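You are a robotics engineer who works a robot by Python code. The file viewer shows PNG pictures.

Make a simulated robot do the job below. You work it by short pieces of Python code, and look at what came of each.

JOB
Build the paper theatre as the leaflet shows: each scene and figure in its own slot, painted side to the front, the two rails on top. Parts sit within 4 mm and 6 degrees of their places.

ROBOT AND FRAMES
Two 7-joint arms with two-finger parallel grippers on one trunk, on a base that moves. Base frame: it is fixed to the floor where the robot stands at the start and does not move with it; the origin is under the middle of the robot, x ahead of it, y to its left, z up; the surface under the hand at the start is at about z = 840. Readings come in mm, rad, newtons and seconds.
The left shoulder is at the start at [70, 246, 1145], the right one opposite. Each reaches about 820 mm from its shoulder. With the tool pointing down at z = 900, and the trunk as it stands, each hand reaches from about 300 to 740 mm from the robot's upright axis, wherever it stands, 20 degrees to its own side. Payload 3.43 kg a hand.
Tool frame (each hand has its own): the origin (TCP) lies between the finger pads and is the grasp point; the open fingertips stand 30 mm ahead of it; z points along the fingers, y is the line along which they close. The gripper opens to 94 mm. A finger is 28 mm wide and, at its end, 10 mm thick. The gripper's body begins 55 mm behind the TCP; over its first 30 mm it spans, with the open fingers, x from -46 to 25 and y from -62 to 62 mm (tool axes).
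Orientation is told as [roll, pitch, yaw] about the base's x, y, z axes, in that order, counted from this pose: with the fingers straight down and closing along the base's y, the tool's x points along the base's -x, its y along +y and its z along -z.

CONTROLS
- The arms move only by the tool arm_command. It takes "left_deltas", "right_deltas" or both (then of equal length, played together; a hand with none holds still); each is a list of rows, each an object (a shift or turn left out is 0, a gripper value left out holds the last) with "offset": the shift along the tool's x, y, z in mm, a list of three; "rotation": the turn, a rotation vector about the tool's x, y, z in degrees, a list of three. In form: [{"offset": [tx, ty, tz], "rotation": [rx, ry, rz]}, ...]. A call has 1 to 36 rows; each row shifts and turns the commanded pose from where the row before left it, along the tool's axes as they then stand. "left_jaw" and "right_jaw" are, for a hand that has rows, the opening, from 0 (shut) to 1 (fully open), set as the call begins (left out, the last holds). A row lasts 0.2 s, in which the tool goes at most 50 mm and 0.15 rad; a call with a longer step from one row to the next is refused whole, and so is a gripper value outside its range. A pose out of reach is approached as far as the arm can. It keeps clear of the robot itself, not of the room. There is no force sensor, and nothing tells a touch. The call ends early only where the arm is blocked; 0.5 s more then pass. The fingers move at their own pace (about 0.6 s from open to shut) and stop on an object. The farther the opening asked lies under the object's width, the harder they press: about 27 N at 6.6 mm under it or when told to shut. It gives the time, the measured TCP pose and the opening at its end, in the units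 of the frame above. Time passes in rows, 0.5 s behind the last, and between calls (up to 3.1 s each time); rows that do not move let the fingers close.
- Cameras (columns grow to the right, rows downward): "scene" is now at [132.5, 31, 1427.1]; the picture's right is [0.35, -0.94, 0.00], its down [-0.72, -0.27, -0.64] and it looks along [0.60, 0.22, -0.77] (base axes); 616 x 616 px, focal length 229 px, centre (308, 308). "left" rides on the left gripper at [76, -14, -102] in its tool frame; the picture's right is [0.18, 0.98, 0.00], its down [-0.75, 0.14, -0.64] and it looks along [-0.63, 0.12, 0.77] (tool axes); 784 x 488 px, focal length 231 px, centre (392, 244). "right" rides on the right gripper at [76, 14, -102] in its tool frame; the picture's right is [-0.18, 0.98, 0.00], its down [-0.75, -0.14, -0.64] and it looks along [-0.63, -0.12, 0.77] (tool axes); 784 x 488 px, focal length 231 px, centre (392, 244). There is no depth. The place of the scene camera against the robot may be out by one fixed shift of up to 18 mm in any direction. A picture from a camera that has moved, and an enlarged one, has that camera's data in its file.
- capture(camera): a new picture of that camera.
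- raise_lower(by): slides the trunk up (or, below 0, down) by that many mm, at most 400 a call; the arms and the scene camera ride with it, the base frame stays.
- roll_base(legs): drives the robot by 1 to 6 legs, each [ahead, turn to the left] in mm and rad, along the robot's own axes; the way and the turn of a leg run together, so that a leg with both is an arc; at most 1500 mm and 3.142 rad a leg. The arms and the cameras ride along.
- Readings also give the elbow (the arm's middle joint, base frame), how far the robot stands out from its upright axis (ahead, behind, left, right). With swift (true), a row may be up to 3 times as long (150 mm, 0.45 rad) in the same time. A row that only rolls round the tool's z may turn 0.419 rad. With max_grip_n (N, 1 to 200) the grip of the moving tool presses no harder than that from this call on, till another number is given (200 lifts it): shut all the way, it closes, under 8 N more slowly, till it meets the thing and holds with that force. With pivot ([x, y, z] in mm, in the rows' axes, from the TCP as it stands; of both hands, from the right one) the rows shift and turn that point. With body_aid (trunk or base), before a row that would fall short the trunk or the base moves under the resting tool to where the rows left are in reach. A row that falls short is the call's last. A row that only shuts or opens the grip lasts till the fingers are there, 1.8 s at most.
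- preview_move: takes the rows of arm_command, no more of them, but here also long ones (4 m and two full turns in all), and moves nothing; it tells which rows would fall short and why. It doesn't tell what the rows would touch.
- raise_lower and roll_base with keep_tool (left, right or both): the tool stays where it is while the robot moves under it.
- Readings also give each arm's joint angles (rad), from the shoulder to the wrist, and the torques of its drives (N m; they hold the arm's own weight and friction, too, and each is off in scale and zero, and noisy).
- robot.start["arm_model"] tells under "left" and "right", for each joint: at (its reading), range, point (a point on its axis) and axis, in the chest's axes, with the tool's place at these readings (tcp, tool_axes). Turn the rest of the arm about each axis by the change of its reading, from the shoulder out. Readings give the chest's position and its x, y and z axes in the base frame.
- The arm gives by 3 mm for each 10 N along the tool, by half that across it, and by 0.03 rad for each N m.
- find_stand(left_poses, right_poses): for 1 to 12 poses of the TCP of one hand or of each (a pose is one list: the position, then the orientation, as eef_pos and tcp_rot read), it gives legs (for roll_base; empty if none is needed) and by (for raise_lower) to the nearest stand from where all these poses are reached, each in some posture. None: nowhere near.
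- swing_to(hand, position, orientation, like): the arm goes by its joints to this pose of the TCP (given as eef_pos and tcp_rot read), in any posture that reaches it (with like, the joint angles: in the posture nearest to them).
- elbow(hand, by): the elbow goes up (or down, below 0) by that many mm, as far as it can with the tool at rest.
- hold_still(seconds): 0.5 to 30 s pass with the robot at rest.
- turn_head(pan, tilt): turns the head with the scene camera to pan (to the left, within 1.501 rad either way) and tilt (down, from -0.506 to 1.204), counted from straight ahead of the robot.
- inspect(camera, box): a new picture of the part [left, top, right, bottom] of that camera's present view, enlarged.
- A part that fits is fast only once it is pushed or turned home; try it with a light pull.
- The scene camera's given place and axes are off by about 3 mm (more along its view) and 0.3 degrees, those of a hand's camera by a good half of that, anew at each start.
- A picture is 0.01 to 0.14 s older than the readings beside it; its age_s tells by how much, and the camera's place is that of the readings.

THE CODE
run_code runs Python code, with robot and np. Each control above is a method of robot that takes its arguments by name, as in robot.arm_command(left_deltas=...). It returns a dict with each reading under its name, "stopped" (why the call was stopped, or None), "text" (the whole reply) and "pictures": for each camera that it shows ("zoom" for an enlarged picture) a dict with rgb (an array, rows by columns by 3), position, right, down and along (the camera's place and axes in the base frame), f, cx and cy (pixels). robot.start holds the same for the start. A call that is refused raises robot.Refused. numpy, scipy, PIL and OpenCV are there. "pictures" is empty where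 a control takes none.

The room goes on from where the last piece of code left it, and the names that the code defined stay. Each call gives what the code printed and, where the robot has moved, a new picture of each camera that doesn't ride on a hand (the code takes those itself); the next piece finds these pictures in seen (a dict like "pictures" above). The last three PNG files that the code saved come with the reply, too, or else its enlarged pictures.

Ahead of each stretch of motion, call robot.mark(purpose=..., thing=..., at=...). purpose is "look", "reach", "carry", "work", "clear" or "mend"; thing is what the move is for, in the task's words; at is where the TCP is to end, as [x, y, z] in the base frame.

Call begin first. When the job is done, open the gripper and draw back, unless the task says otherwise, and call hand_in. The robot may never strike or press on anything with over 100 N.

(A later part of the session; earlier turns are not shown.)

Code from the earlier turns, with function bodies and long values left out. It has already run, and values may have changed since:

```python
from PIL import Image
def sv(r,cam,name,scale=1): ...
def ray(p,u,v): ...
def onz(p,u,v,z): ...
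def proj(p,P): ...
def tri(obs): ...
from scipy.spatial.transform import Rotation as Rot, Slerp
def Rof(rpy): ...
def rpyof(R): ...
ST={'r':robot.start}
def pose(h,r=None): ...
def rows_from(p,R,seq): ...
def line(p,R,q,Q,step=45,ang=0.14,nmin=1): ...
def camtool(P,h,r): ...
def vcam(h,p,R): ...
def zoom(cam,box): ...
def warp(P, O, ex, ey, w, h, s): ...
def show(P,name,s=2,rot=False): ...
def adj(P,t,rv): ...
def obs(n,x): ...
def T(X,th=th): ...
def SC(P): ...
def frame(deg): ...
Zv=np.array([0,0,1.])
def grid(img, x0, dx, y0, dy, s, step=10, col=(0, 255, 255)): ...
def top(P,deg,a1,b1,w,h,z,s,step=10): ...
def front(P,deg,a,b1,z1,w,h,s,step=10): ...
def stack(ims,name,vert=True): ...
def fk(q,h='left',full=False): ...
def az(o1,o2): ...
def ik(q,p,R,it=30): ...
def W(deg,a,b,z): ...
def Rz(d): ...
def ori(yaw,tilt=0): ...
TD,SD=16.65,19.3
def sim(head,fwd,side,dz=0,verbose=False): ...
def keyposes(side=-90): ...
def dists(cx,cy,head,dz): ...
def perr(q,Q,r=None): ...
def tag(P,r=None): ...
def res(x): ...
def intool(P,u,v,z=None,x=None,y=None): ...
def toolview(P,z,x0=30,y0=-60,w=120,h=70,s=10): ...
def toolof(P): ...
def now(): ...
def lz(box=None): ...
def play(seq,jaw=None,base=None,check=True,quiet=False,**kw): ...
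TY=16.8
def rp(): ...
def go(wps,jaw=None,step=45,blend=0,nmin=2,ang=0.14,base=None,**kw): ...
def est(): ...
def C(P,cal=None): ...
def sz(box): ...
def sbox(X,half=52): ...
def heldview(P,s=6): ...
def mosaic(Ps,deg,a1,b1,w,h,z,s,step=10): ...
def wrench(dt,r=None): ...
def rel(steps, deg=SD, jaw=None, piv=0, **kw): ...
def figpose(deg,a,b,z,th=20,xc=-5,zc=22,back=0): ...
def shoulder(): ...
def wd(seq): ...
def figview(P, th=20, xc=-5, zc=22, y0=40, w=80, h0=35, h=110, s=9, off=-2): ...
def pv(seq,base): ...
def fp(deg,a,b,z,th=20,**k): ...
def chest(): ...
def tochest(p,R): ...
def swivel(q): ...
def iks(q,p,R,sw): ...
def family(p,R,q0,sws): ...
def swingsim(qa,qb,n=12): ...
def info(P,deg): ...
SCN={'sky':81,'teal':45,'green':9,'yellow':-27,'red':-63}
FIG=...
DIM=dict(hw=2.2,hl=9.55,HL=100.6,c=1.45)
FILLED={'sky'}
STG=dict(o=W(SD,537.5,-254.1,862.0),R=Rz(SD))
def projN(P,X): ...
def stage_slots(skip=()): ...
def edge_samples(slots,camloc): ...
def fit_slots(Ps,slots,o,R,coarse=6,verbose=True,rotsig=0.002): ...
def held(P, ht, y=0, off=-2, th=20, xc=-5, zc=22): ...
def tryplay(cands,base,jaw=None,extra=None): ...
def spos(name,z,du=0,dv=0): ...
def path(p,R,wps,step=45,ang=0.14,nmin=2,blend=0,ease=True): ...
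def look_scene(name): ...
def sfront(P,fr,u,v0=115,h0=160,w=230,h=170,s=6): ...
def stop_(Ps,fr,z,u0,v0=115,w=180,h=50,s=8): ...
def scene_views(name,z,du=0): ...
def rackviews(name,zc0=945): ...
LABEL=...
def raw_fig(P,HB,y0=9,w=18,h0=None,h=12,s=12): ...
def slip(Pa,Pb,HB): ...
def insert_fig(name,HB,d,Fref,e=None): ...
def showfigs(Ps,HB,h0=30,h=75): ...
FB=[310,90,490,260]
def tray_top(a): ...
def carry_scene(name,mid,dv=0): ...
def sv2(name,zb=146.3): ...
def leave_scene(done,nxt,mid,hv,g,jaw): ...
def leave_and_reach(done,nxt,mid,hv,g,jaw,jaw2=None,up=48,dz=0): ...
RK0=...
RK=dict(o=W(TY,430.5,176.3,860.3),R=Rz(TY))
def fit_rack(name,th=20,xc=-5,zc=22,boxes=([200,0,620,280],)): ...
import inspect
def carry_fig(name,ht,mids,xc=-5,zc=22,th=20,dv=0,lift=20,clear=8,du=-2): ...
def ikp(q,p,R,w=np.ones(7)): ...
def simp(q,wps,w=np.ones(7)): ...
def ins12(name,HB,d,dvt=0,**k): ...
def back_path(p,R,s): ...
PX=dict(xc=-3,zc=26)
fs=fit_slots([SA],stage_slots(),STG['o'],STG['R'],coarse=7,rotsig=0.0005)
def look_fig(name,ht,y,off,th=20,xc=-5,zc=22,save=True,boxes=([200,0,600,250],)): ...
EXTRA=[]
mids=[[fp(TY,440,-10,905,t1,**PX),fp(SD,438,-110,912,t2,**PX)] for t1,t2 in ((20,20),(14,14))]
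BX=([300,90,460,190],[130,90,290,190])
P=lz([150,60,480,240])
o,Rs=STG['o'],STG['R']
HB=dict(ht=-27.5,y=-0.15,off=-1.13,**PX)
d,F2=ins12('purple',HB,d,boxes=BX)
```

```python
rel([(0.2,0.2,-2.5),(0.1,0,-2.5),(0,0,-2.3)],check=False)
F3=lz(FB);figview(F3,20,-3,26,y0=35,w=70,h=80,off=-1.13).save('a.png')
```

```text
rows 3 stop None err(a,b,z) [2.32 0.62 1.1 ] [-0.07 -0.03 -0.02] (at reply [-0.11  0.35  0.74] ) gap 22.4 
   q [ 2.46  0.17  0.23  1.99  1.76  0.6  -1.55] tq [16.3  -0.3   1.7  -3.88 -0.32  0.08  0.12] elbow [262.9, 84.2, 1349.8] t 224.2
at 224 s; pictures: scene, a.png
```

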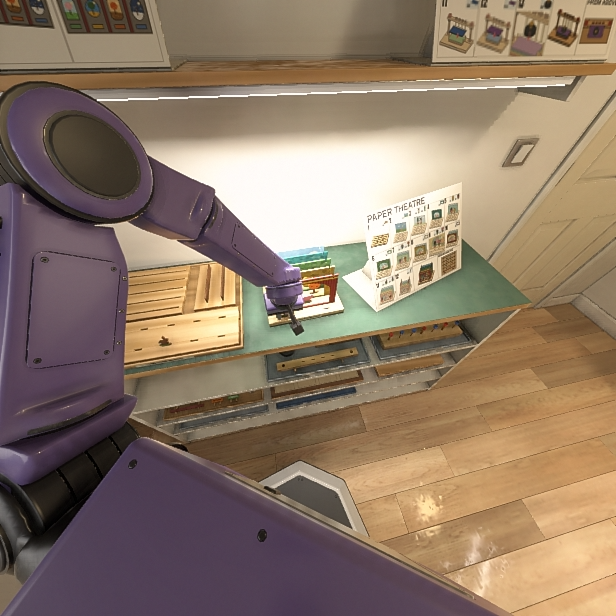

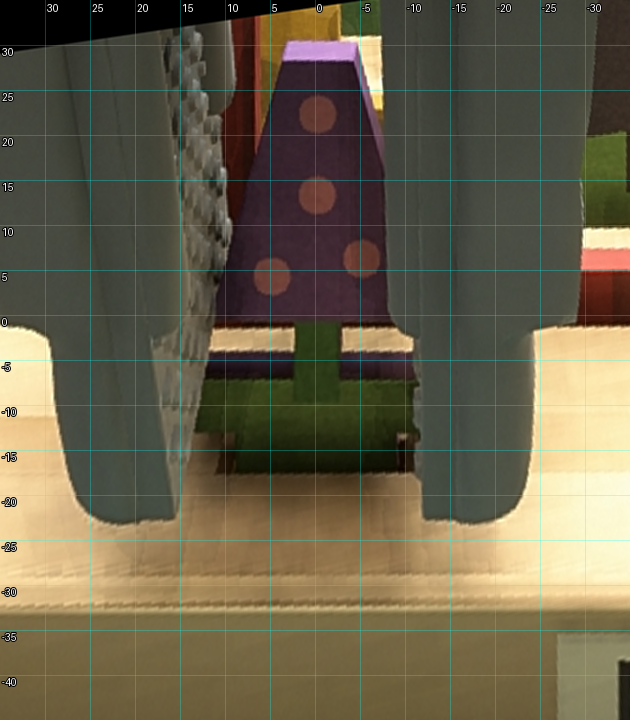

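```python
rel([(0,0,-1.3)],check=False) if False else None
g=fp(TY,430,175.5,874.5,**PX);hv=fp(TY,432,175.5,874.5,back=46,**PX)
leave_and_reach('purple','rabbit',[fp(TY,430,0,928,**PX)],hv,g,jaw=39,dz=-1.0)
q0=np.array(ST['r']['left_joint angles']);print(swivel(q0),ST['r']['text'].count('out of reach'))
P=lz([200,0,620,280]);P['rgb']=np.clip(P['rgb'].astype(float)*1.1,0,255).astype('u1')
sl=[(u,v,DIM['hw'],DIM['hl']) for n,(u,v) in RK0.items() if n in FILLED]
o,Rr=fit_slots([P],sl,RK['o'],RK['R'],coarse=4,rotsig=0.0015)
X=T(o+Rr@np.array([*RK0['rabbit'],0]),np.radians(TY));print(X)
front(C(P),TY,X[0]-2,210,910,70,60,12,step=5).save('a.png')
SA=sz(sbox(STG['o']+STG['R']@np.array([-70,0,45]),60));fs=(fs[0],fs[1])
sfront(SA,fs,-85,v0=110,h0=70,w=220,h=90,s=6.5).save('b.png')
```

```text
rows 1 stop None err(a,b,z) [-1.17 -0.22 -0.42] [ 0.03 -0.01  0.05] (at reply [-0.71 -0.83  0.52] ) gap 38.5 
   q [ 2.45  0.17  0.23  1.99  1.76  0.6  -1.54] tq [16.22 -0.27  1.5  -3.8  -0.37 -0.04  0.13] elbow [266.1, 86.4, 1347.7] t 224.8
rows 12 stop None err(a,b,z) [-0.36  1.78  0.31] [-0.16 -0.12  0.56] (at reply [-0.71  1.24  0.27] ) gap 38.5 
   q [ 1.29  2.31  1.65  2.44  0.98  1.28 -2.7 ] tq [ 0.07  2.59  6.52 -0.82 -0.23 -0.17  0.07] elbow [-40.6, 366.9, 1196.3] t 229.7
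78.03910000709791 0
fit n [(72, 31)] med 0.084 o [437.2  157.5  859.65] rpy [-0.06 -0.14 16.73]
[429.91 176.42 859.65]
at 230 s; pictures: scene, a.png, b.png
```

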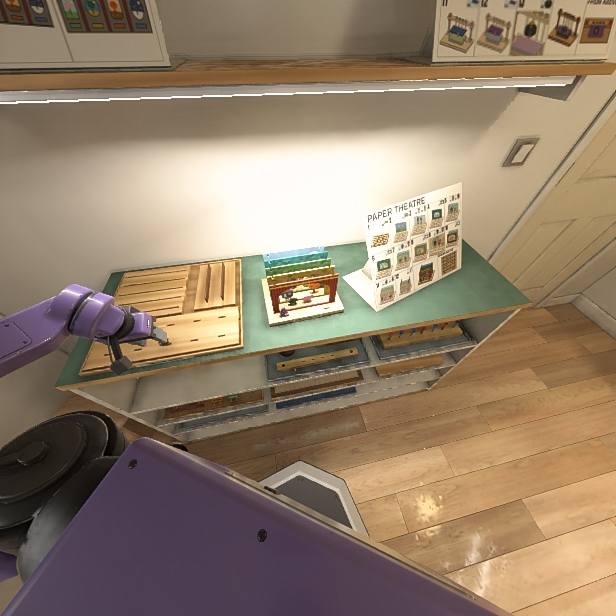

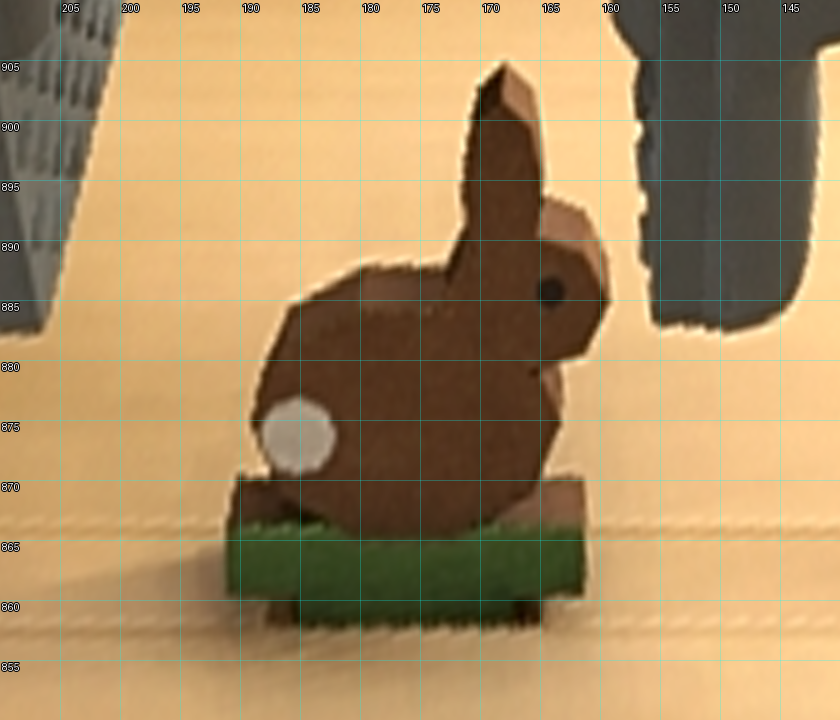

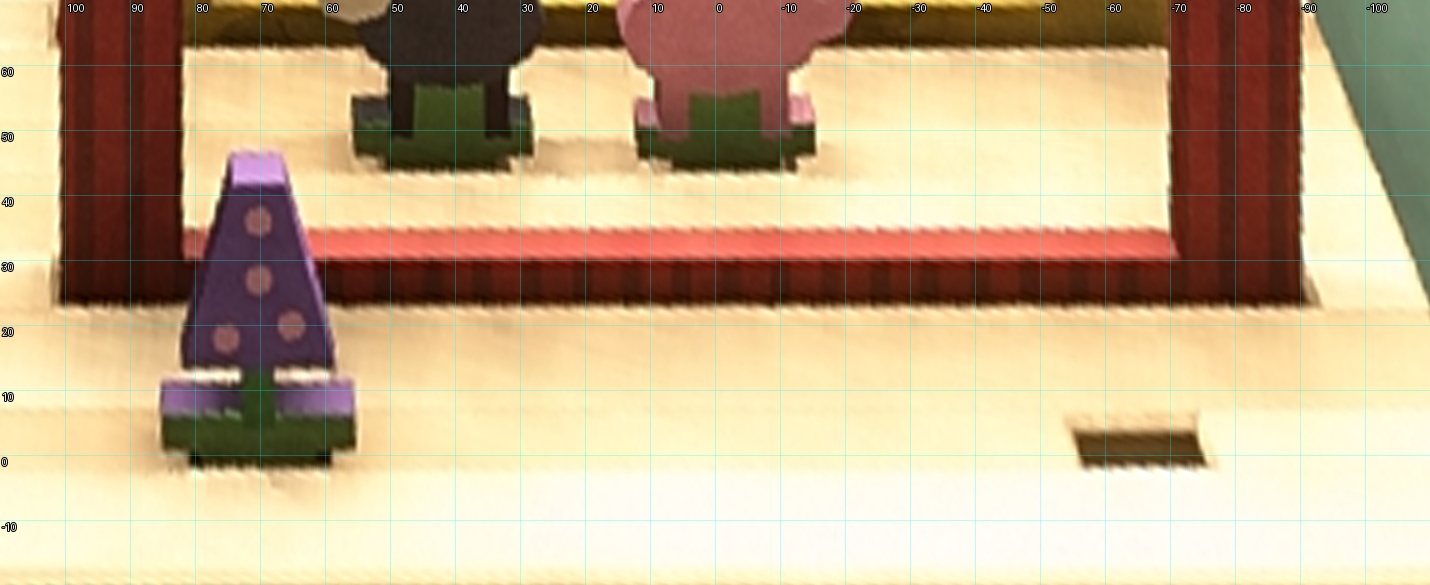

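```python
g=fp(TY,429.9,174.2,878.6)
b=P['tool'];c=path(*b,[g],step=14)
zs=861.6+32.5
chk=[fp(TY,430,174,905),fp(TY,440,60,915),fp(SD,432,-130,935),fp(SD,432,-240,930),fp(SD,440,-320,zs+22),fp(SD,452,-320,zs+8),fp(SD,454,-320,zs-14)]
print(pv(c+chk,b))
go([g],jaw=42,step=14,base=P['tool'])
c,fr,_=fit_rack('rabbit')
F0=lz(FB);info(F0,TY);figview(F0,20,-5,22,y0=35,w=70,h=80,off=-2-c[0]).save('a.png')
```

```text
every row is in reach
rows 5 stop None err(a,b,z) [ 1.   -1.21 -0.46] [ 0.17 -0.06 -0.27] (at reply [-0.14 -2.04  1.24] ) gap 41.4 
   q [ 1.28  2.2   1.52  2.37  0.88  1.18 -2.6 ] tq [ 0.3   2.23  6.41 -0.63 -0.43 -0.15  0.12] elbow [-9.3, 380.2, 1188.0] t 231.1
fit n [(53, 25)] med 0.098 o [436.47 155.01 861.07] rpy [-0.1   0.47 16.81]
contact point vs rack slot [ 1.52 -0.92 17.09] => off -3.52 turn [ 0.27 -0.52 -0.28]
tcp [418.71 173.01 897.1 ] cam [311.16 158.65 966.52] rpy [  0.18 -20.06  16.47] [  0.23 -20.    16.27]
at 231 s; pictures: scene, a.png
```

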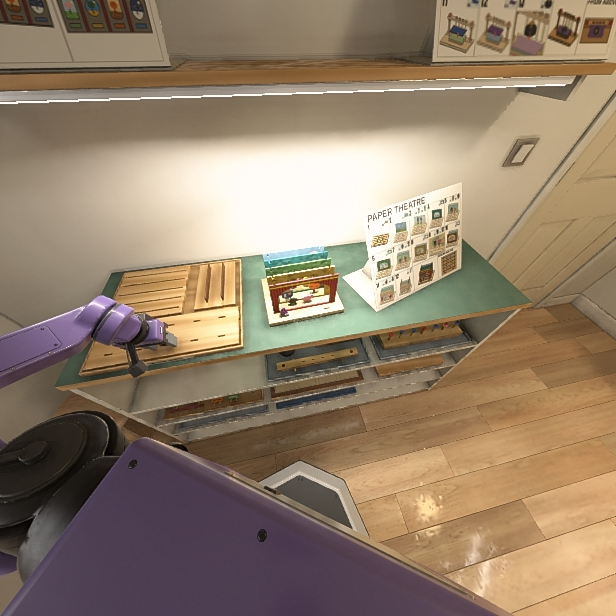

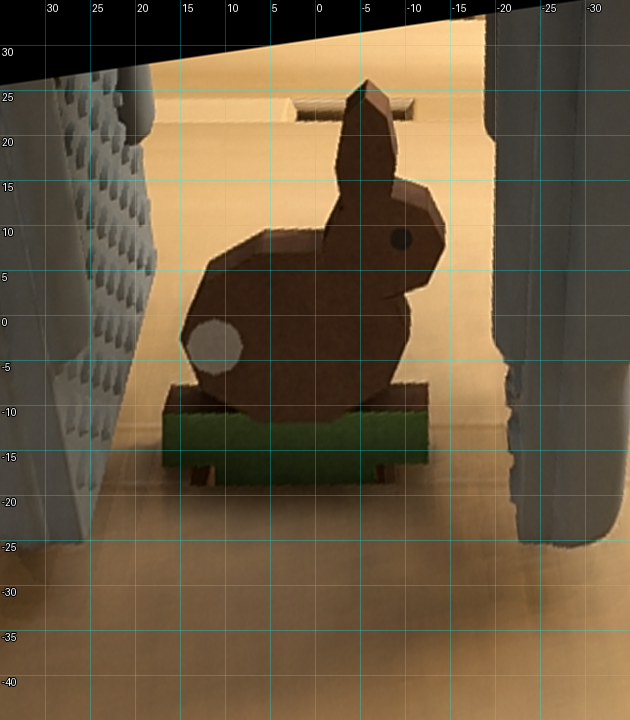

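```python
rel([(0,0.2,0)],deg=TY,jaw=0,check=False)
P=lz([200,0,620,280]);P['rgb']=np.clip(P['rgb'].astype(float)*1.25,0,255).astype('u1')
o,Rr=fit_slots([P],sl,RK['o'],RK['R'],coarse=4,rotsig=0.0003)
c=Rr.T@(held(P,0,0,-2)-o)-[*RK0['rabbit'],0];print(c)
F1=lz(FB);figview(F1,20,-5,22,y0=35,w=70,h=80,off=-2.2).save('a.png')
```

```text
rows 1 stop None err(a,b,z) [-0.67  0.95  0.38] [0.08 0.02 0.1 ] (at reply [-1.85  0.64  1.15] ) gap 28.1 
   q [ 1.28  2.2   1.52  2.37  0.88  1.18 -2.6 ] tq [ 0.63  2.65  6.92 -0.19 -0.2  -0.28  0.08] elbow [-9.3, 380.2, 1188.0] t 231.7
fit n [(53, 36)] med 0.143 o [437.18 157.29 859.96] rpy [ 0.   -0.   16.82]
[-0.22 -2.45 19.41]
at 232 s; pictures: scene, a.png
```

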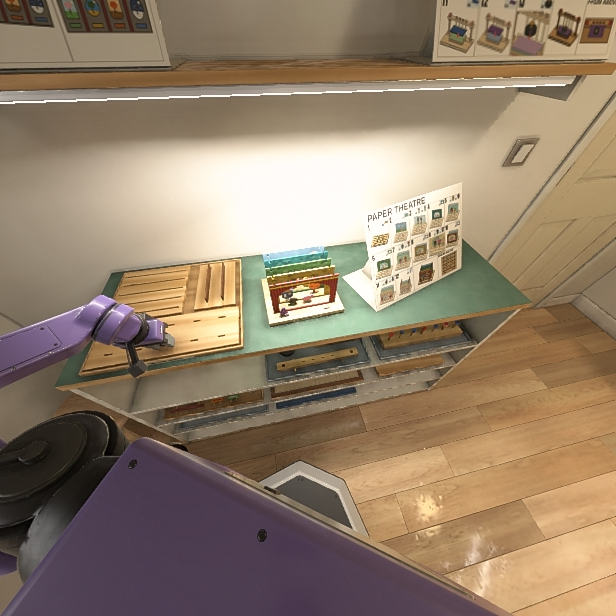

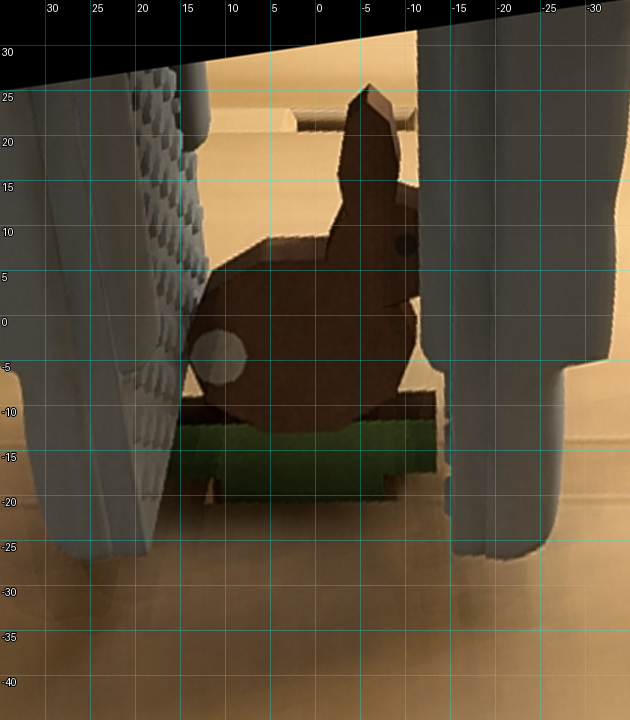

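```python
mids=[[fp(TY,440,60,918),fp(SD,430,-130,936),fp(SD,430,-240,932)]]
carry_fig('rabbit',-32.1,mids,dv=-1.3)
print(swivel(np.array(ST['r']['left_joint angles'])),ST['r']['text'].count('out of reach'))
BX=([310,90,470,190],)
d,e,F=look_fig('rabbit',-32.1,1.3,-2.0,boxes=BX)
P=lz([280,60,660,300]);o,Rs=STG['o'],STG['R']
grid(warp(C(P),o+Rs@np.array([-55,105,0]),-Rs[:,1],-Rs[:,0],220,55,7),105,-1,-55,-1,7,5).save('a.png')
```

```text
rows 17 stop None err(a,b,z) [-0.05  0.57  0.62] [-0.13  0.02 -0.35] (at reply [-1.13  0.82  0.44] ) gap 28.0 
   q [ 1.36  0.5   1.71  1.54  0.39  1.98 -2.17] tq [21.3   0.34  7.97  0.01 -0.39 -0.27  0.05] elbow [344.6, 135.9, 1094.3] t 235.7
99.09664700583716 0
fit n [(10, 8)] med 0.02 o [ 538.11 -254.25  862.51] rpy [ 0.    0.   18.87]
rabbit tab offset [-1.41 -0.91  7.71] turn [-0.13  0.02  0.08]
at 236 s; pictures: scene, b.png, a.png
```

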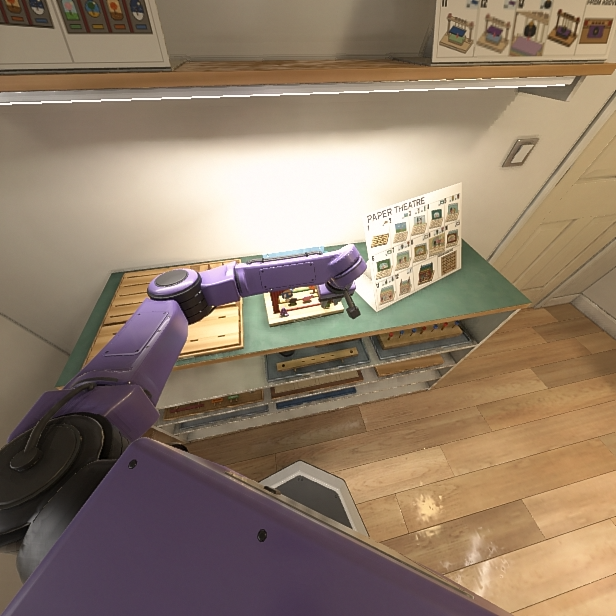

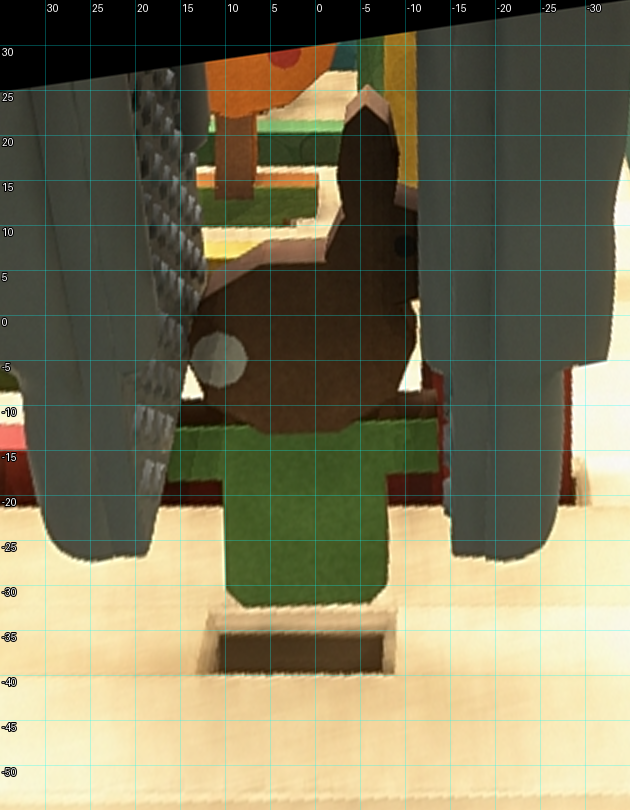

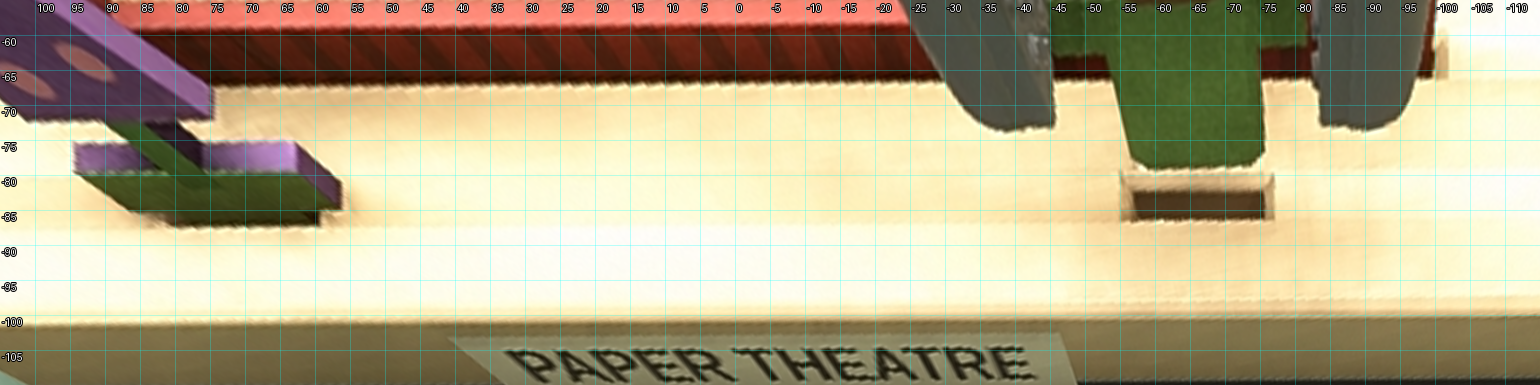

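```python
EXTRA=[(SCN['red'],0,DIM['hw'],DIM['HL'])];STG['R']=Rz(19.3);STG['o']=W(SD,537.3,-254,861.8)
BX=([310,90,470,190],[440,110,620,230])
HB=dict(ht=-32.2,y=1.0,off=-2.0)
d,e,F=look_fig('rabbit',boxes=BX,save=False,**HB)
if abs(d[0]+1.4)<1.2 and abs(d[1]+1.2)<0.7 and abs(d[2]-7.7)<1.3:
    d,F2=ins12('rabbit',HB,d,dvt=-0.05,boxes=BX)
    figview(F2,20,-5,22,y0=35,w=70,h=80,off=-2.0).save('a.png')
```

```text
fit n [(10, 9), (17, 1)] med 0.024 o [ 537.51 -253.79  862.81] rpy [ 0.   -0.   19.21]
rabbit tab offset [-1.2  -1.17  7.31] turn [-0.13  0.02 -0.26]
rows 2 stop None err(a,b,z) [ 0.22 -1.16  0.15] [-0.06  0.07  0.38] (at reply [-1.28 -0.91  0.61] ) gap 28.0 
   q [ 1.36  0.49  1.71  1.53  0.39  1.97 -2.16] tq [20.38 -0.32  7.71  0.1  -0.61 -0.06  0.13] elbow [339.5, 133.8, 1092.7] t 236.6
fit n [(6, 8), (18, 1)] med 0.028 o [ 536.54 -253.69  862.4 ] rpy [ 0.   -0.   19.47]
rabbit tab offset [ 0.09 -0.97  3.24] turn [-0.29  0.14 -0.13]
rows 3 stop None err(a,b,z) [-0.04  1.44  2.55] [ 0.34 -0.13  0.39] (at reply [-0.28  1.66  2.67] ) gap 23.9 
   q [ 1.35  0.49  1.7   1.53  0.39  1.96 -2.16] tq [17.57 -1.43  6.09  0.   -0.25 -1.43  0.07] elbow [339.5, 137.6, 1091.6] t 237.9
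fit n [(5, 4), (18, 0)] med 0.014 o [ 535.92 -255.23  862.46] rpy [ 0.    0.   19.25]
rabbit tab offset [ 0.19  3.08 -1.26] turn [0.03 0.05 0.4 ]
at 238 s; pictures: scene, a.png
```

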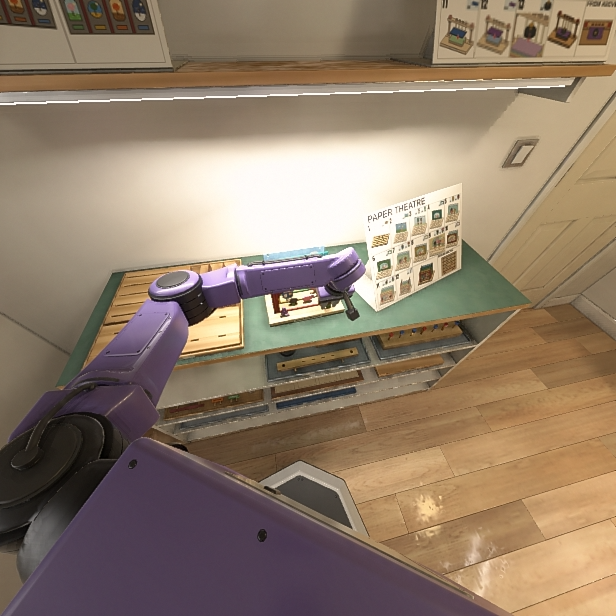

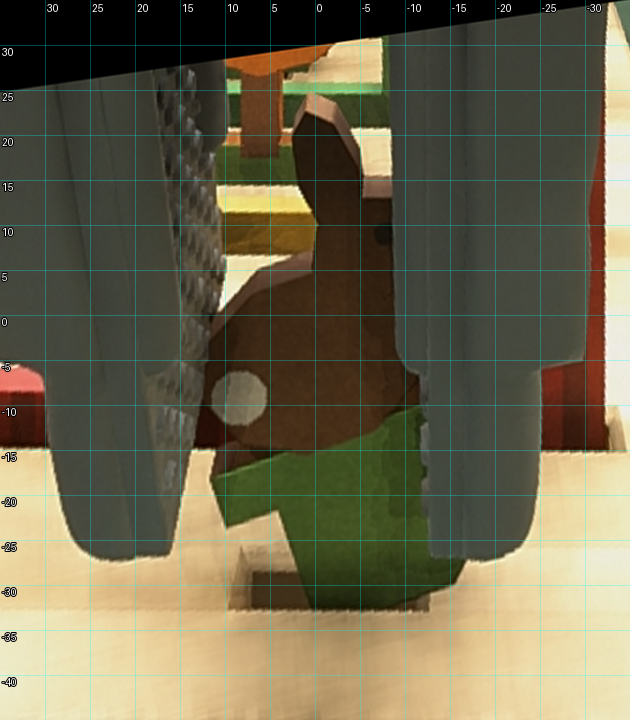

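```python
p,R=est()
robot.mark(purpose='mend',thing=LABEL['rabbit'],at=list(map(float,p+Zv*8)))
rel([(0,0,4),(0,0,5)],check=False)
d,e,F=look_fig('rabbit',boxes=BX,save=False,**HB)
figview(F,20,-5,22,y0=35,w=70,h=80,off=-2.0,s=14).save('a.png')
SA=sz(sbox(STG['o']+STG['R']@np.array([-83,-66,25]),30));Image.fromarray(SA['rgb']).save('b.png')
```

```text
rows 2 stop None err(a,b,z) [ 2.38 -2.28 -4.09] [-0.16 -0.13 -0.57] (at reply [ 1.25 -1.17 -3.74] ) gap 23.5 
   q [ 1.37  0.5   1.7   1.53  0.4   1.97 -2.17] tq [21.32  0.09  7.76  0.5  -0.43 -0.03  0.09] elbow [341.3, 136.3, 1092.7] t 238.9
fit n [(7, 11), (18, 0)] med 0.055 o [ 538.11 -253.97  860.76] rpy [ 0.   -0.   19.27]
rabbit tab offset [ 0.3  -0.68  5.44] turn [-0.18 -0.07 -0.2 ]
at 239 s; pictures: scene, a.png, b.png
```

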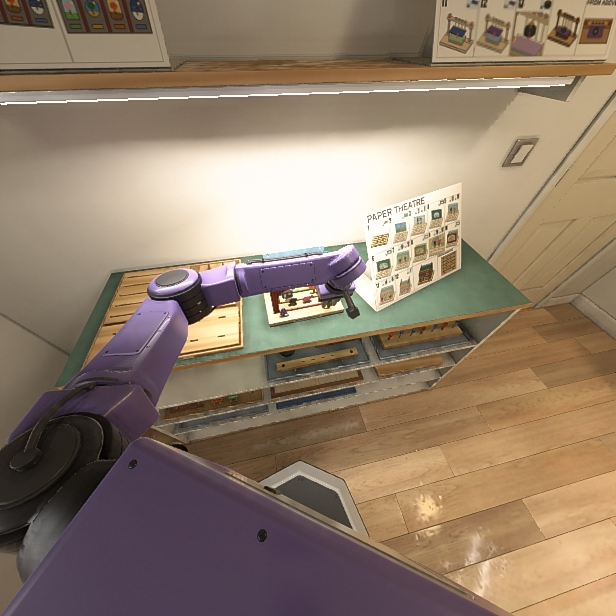

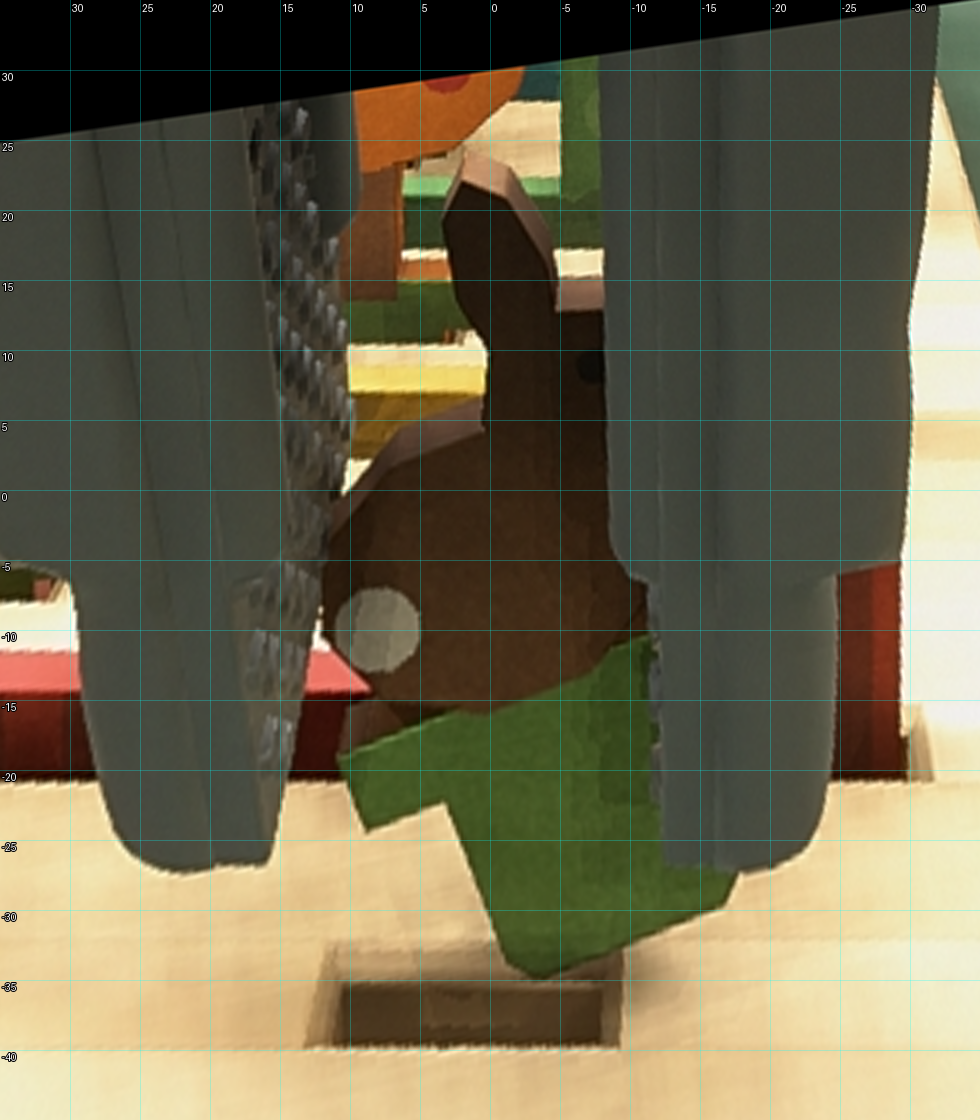

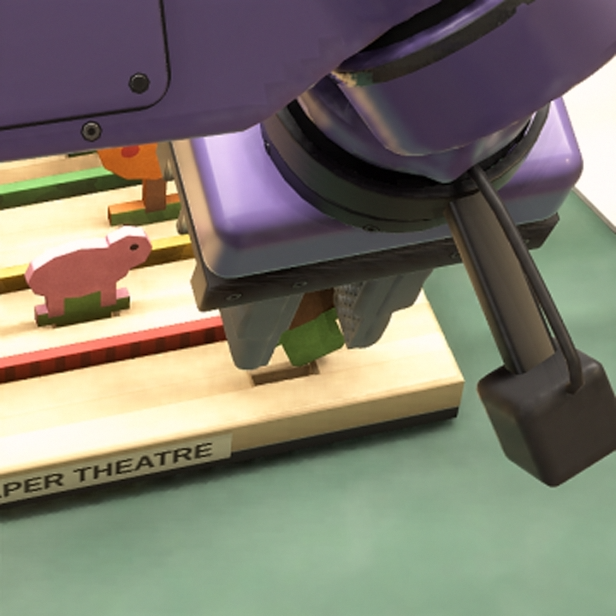

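```python
S=robot.capture(camera='scene')['pictures']['scene']
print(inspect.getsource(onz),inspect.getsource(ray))
for px in ((379,311),(344,277),(462,268)):
    print(px,T(onz(S,*px,842),np.radians(SD)) if True else 0)
Z=sz([330,170,480,320]);Image.fromarray(Z['rgb']).save('a.png')
L=robot.capture(camera='left')['pictures']['left'];Image.fromarray(L['rgb']).save('b.png')
```

```text
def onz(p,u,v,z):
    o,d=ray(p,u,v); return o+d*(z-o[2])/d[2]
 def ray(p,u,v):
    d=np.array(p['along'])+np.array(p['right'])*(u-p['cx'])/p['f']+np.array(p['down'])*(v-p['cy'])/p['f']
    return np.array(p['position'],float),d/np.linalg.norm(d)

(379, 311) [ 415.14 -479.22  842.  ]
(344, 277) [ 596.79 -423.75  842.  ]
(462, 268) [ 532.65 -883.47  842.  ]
at 239 s; pictures: a.png, b.png
```

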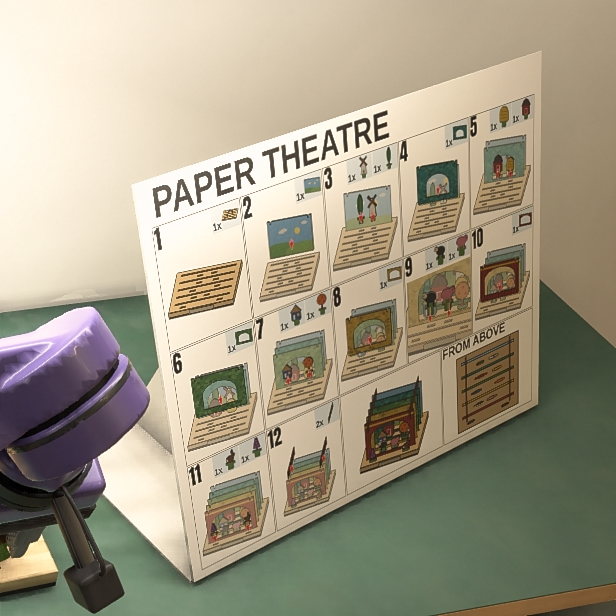

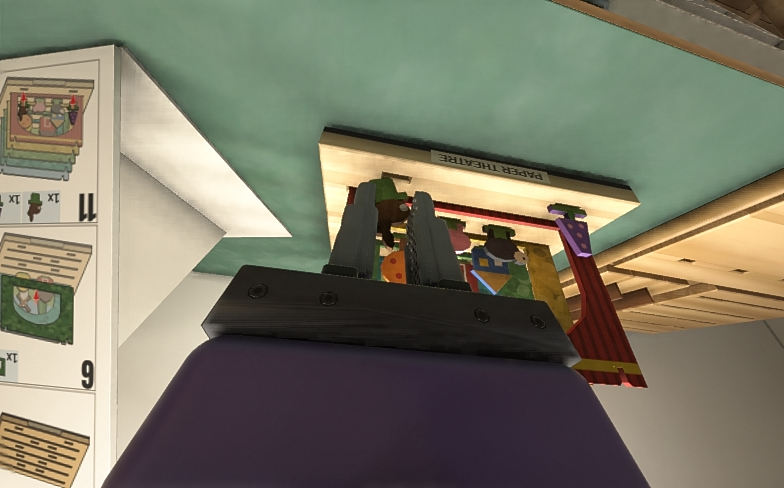

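```python
o1,d1=ray(Z,193,581);_,d2=ray(Z,131,184);o3,d3=ray(L,119,46);_,d4=ray(L,113,488)
n=np.cross(d3,d4)
E=[o1+dd*((o3-o1)@n)/(dd@n) for dd in (d1,d2)]
print([T(x,np.radians(SD)).round() for x in E])
ea,eb=frame(SD)
def rabpose(du,dv,z,roll=21.3):
    R=Rot.from_rotvec(ea*roll,degrees=True).as_matrix()@ori(SD,20)
    t=np.radians(20);upv=np.array([-np.sin(t),0,-np.cos(t)]);loc=np.array([-5,-10.2,22])+upv*(-32.3)
    return W(SD,*spos('rabbit',z,du=du,dv=dv))-R@loc,R
def dist_edge(X):
    u=E[1]-E[0];t=np.clip((X-E[0])@u/(u@u),0,1);return np.linalg.norm(X-E[0]-t*u)
for z in (868,853):
    p_,R_=rabpose(0,0,z)
    for nm,loc in (('rail right',[-25,-62,-55]),('rail right top',[-46,-62,-85]),('body',[-46,-62,-130]),('wrist',[0,0,-190]),('cam',[76,-14,-102])):
        X=p_+R_@np.array(loc);print(z,nm,T(X,np.radians(SD)).round(),round(dist_edge(X)))
b=est();print(pv(path(*b,[rabpose(0,0,869),rabpose(0,0,853)]),b))
```

```text
[array([ 403., -462.,  859.]), array([ 543., -420., 1114.])]
868 rail right [ 448. -409.  953.] 39
868 rail right top [ 457. -422.  986.] 25
868 body [ 442. -437. 1025.] 46
868 wrist [ 378. -394. 1086.] 138
868 cam [ 337. -367.  979.] 143
853 rail right [ 448. -409.  938.] 40
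853 rail right top [ 457. -422.  971.] 23
853 body [ 442. -437. 1010.] 39
853 wrist [ 378. -394. 1071.] 131
853 cam [ 337. -367.  964.] 138
every row is in reach
at 239 s; pictures: scene
```

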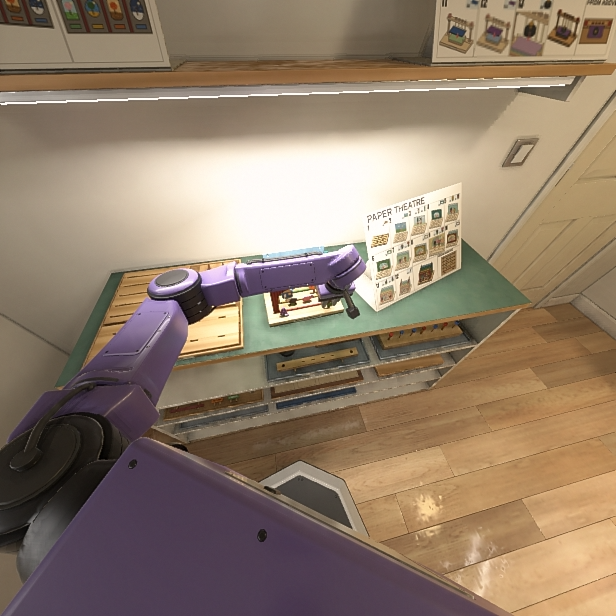

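```python
STG['o']=W(SD,537.3,-254,861.8);STG['R']=Rz(SD)
P=lz(BX[0]);P2=lz(BX[1]);o,Rs=fit_slots([P,P2],stage_slots()+EXTRA,STG['o'],STG['R'],coarse=5,rotsig=0.0008)
p,R=P['tool'];t=np.radians(20);upv=np.array([-np.sin(t),0,-np.cos(t)]);LOC=np.array([-5,-10.2,22])+upv*(-32.3)
T0=p+R@LOC;T1=o+Rs@np.array([FIG['rabbit'][0]-0.8,FIG['rabbit'][1],5.5]);print(Rs.T@(T1-T0))
R1=Rot.from_rotvec(ea*21.3,degrees=True).as_matrix()@ori(SD,20)
rv=Rot.from_matrix(R1@R.T).as_rotvec();seq=[]
for f,up in ((0.15,1.2),(0.4,2),(0.65,2),(0.87,1.2),(0.97,0.3),(1,0)):
    Q=Rot.from_rotvec(rv*f).as_matrix()@R;seq.append((T0+(T1-T0)*f+Zv*up-Q@LOC,Q))
robot.mark(purpose='mend',thing=LABEL['rabbit'],at=list(map(float,seq[-1][0]-Zv*14)))
play(seq,base=(p,R))
def look_rab(save=True):
    Ps=[lz([300,80,470,200]),lz([420,110,640,300])];P=Ps[0]
    o,Rs=fit_slots(Ps,stage_slots()+EXTRA,STG['o'],STG['R'],coarse=5,rotsig=0.0008);STG['o']=o
    p,R=P['tool'];d=Rs.T@(p+R@LOC-o)-[*FIG['rabbit'],0]
    print('tab offset',d,'turn',Rot.from_matrix(Rs.T@R@(Rz(-SD)@R1).T).as_rotvec(degrees=True))
    F=lz(FB);figview(F,20,-5,22,y0=35,w=70,h=80,off=-2.0,s=12).save('a.png')
    F2=lz([300,80,500,230]);ph,Rh=F2['tool'];oo=o+(ph-p)
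    grid(warp(C(P),o+Rs@np.array([-85+d[0],-36,45]),-Rs[:,1],-Rs[:,2],60,60,12),-36,-1,45,-1,12,5).save('b.png')
    return d
d=look_rab()
```

```text
fit n [(6, 9), (18, 1)] med 0.029 o [ 537.09 -254.04  861.74] rpy [ 0.  -0.  19.3]
[-2.04 11.77  1.11]
rows 6 stop None err(a,b,z) [-0.34  0.07  0.19] [-0.02  0.1   0.14] (at reply [-2.19 -0.03  0.5 ] ) gap 23.1 
   q [ 1.53  0.22  1.45  1.18  0.42  2.24 -2.46] tq [22.93 -0.18  6.49 -0.92 -0.52  0.16  0.06] elbow [342.1, 56.1, 1131.1] t 240.4
fit n [(28, 12), (26, 4)] med 0.049 o [ 537.35 -254.15  861.6 ] rpy [ 0.   -0.   19.18]
tab offset [-1.37  0.01  5.8 ] turn [-0.02  0.1   0.25]
at 240 s; pictures: scene, a.png, b.png
```

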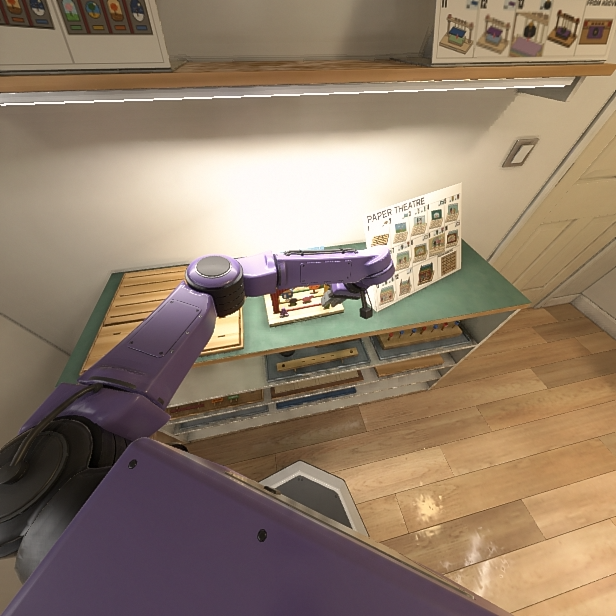

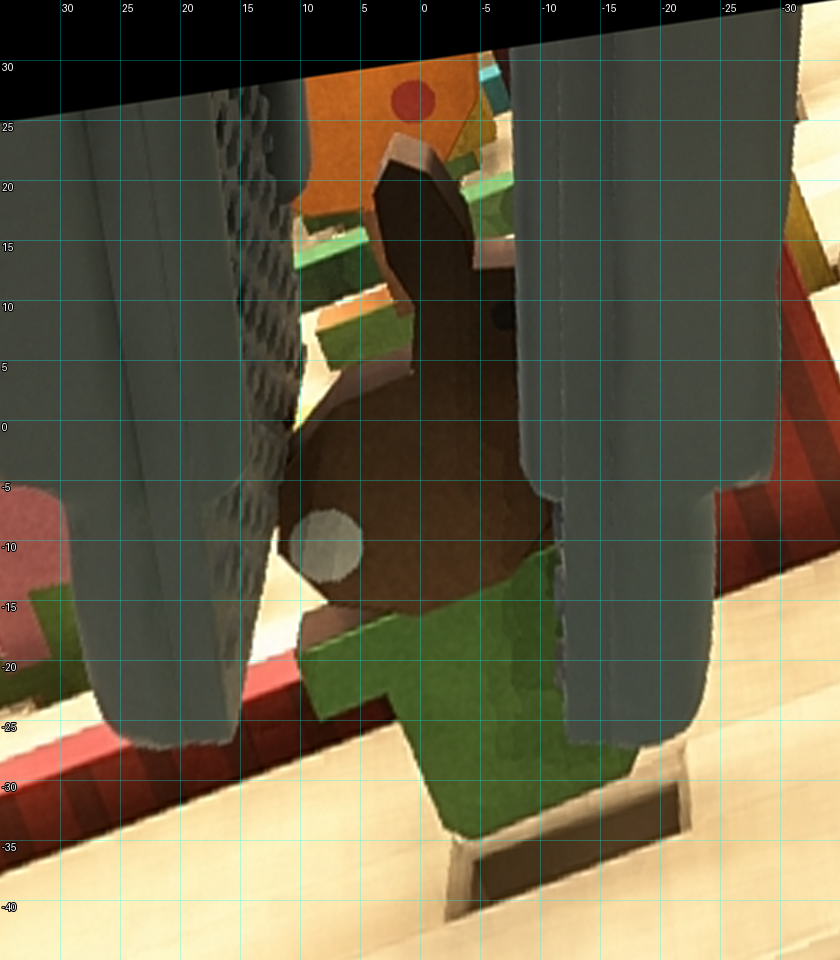

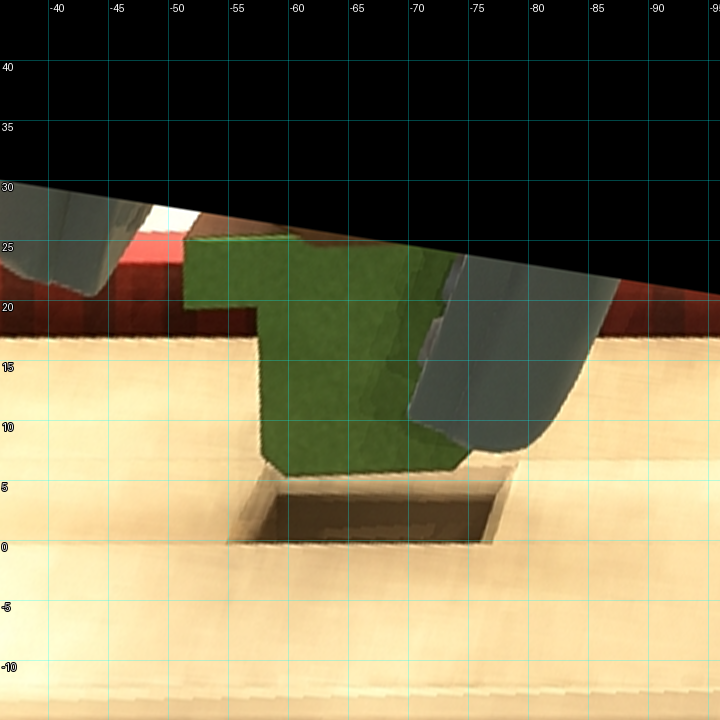

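```python
LOC=np.array([-5,-10.9,22])+upv*(-32.3);R1=Rot.from_rotvec(ea*23.6,degrees=True).as_matrix()@ori(SD,20)
def rabmove(steps,jaw=None):
    p,R=est();c=p+R@LOC;Q=R;seq=[]
    for s in steps:
        c=c+ea*s[0]+eb*s[1]+Zv*s[2]
        if len(s)>3: Q=Rot.from_rotvec(ea*s[3],degrees=True).as_matrix()@Q
        seq.append((c-Q@LOC,Q))
    return play(seq,base=(p,R),check=False,jaw=jaw)
rabmove([(1.1,0.65,-1.5,2.3),(0.1,0.05,-1.5)])
d=look_rab()
```

```text
rows 2 stop None err(a,b,z) [0.77 0.35 0.89] [ 0.06 -0.06  0.02] (at reply [-0.18 -0.72  1.13] ) gap 23.1 
   q [ 1.54  0.18  1.42  1.12  0.43  2.26 -2.49] tq [22.84 -0.23  6.22 -1.18 -0.55  0.15  0.07] elbow [342.6, 41.7, 1131.0] t 241.0
fit n [(22, 6), (24, 4)] med 0.047 o [ 537.12 -253.34  862.34] rpy [-0.  -0.  19.3]
tab offset [-0.17 -0.23  2.88] turn [0.02 0.03 0.15]
at 241 s; pictures: scene, a.png, b.png
```

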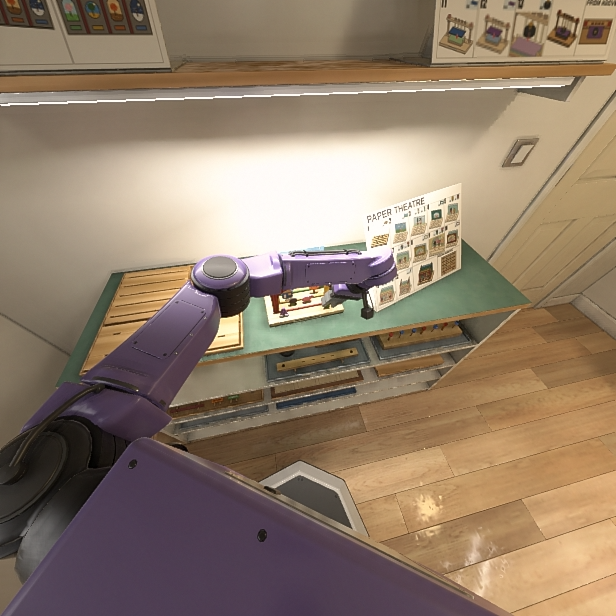

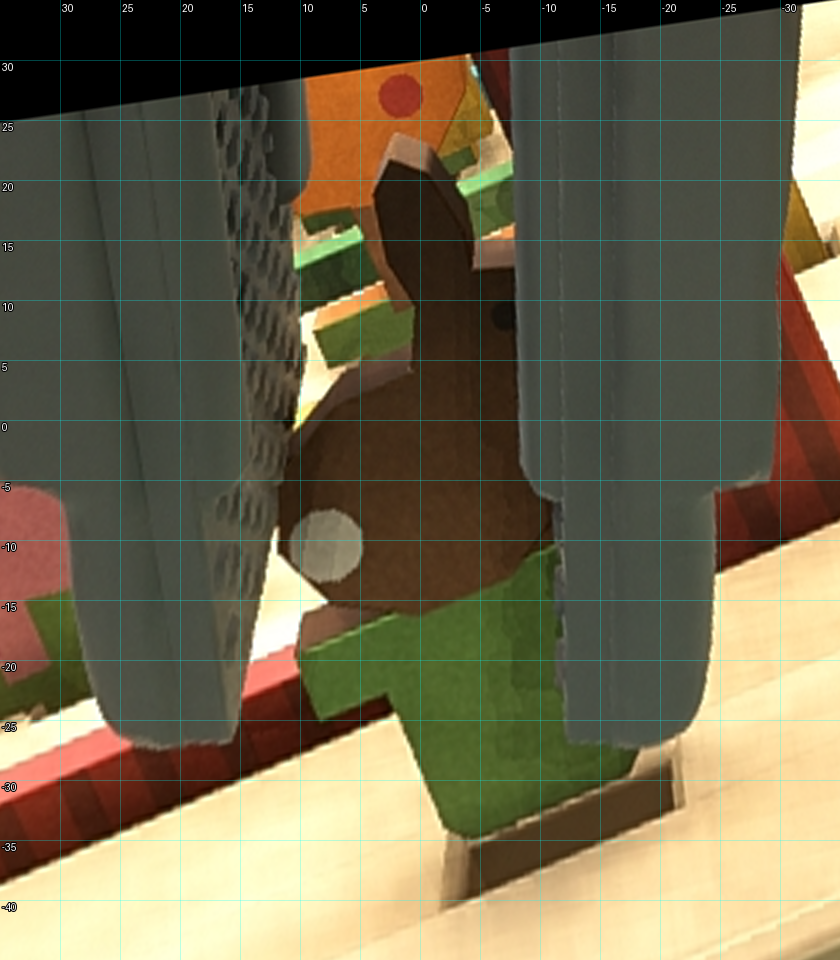

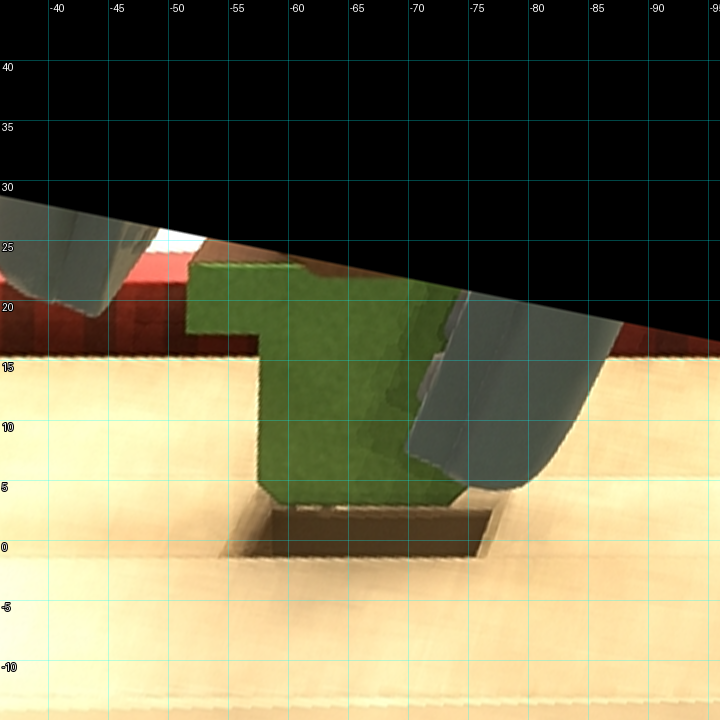

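```python
rabmove([(0.15,0.3,-1.0),(0,0,-2),(0,0,-2),(0,0,-1.9)])
d=look_rab()
```

```text
rows 4 stop None err(a,b,z) [0.51 1.13 0.13] [-0.08  0.03 -0.02] (at reply [-0.97  0.02 -0.08] ) gap 23.1 
   q [ 1.52  0.18  1.42  1.11  0.43  2.25 -2.48] tq [21.58 -0.15  6.11 -1.31 -0.85 -0.32  0.17] elbow [343.1, 43.5, 1127.9] t 242.3
fit n [(15, 4), (22, 4)] med 0.034 o [ 537.11 -250.73  862.41] rpy [ 0.   -0.   19.35]
tab offset [-0.11 -1.96 -3.87] turn [-0.06  0.13  0.05]
at 242 s; pictures: scene, a.png, b.png
```

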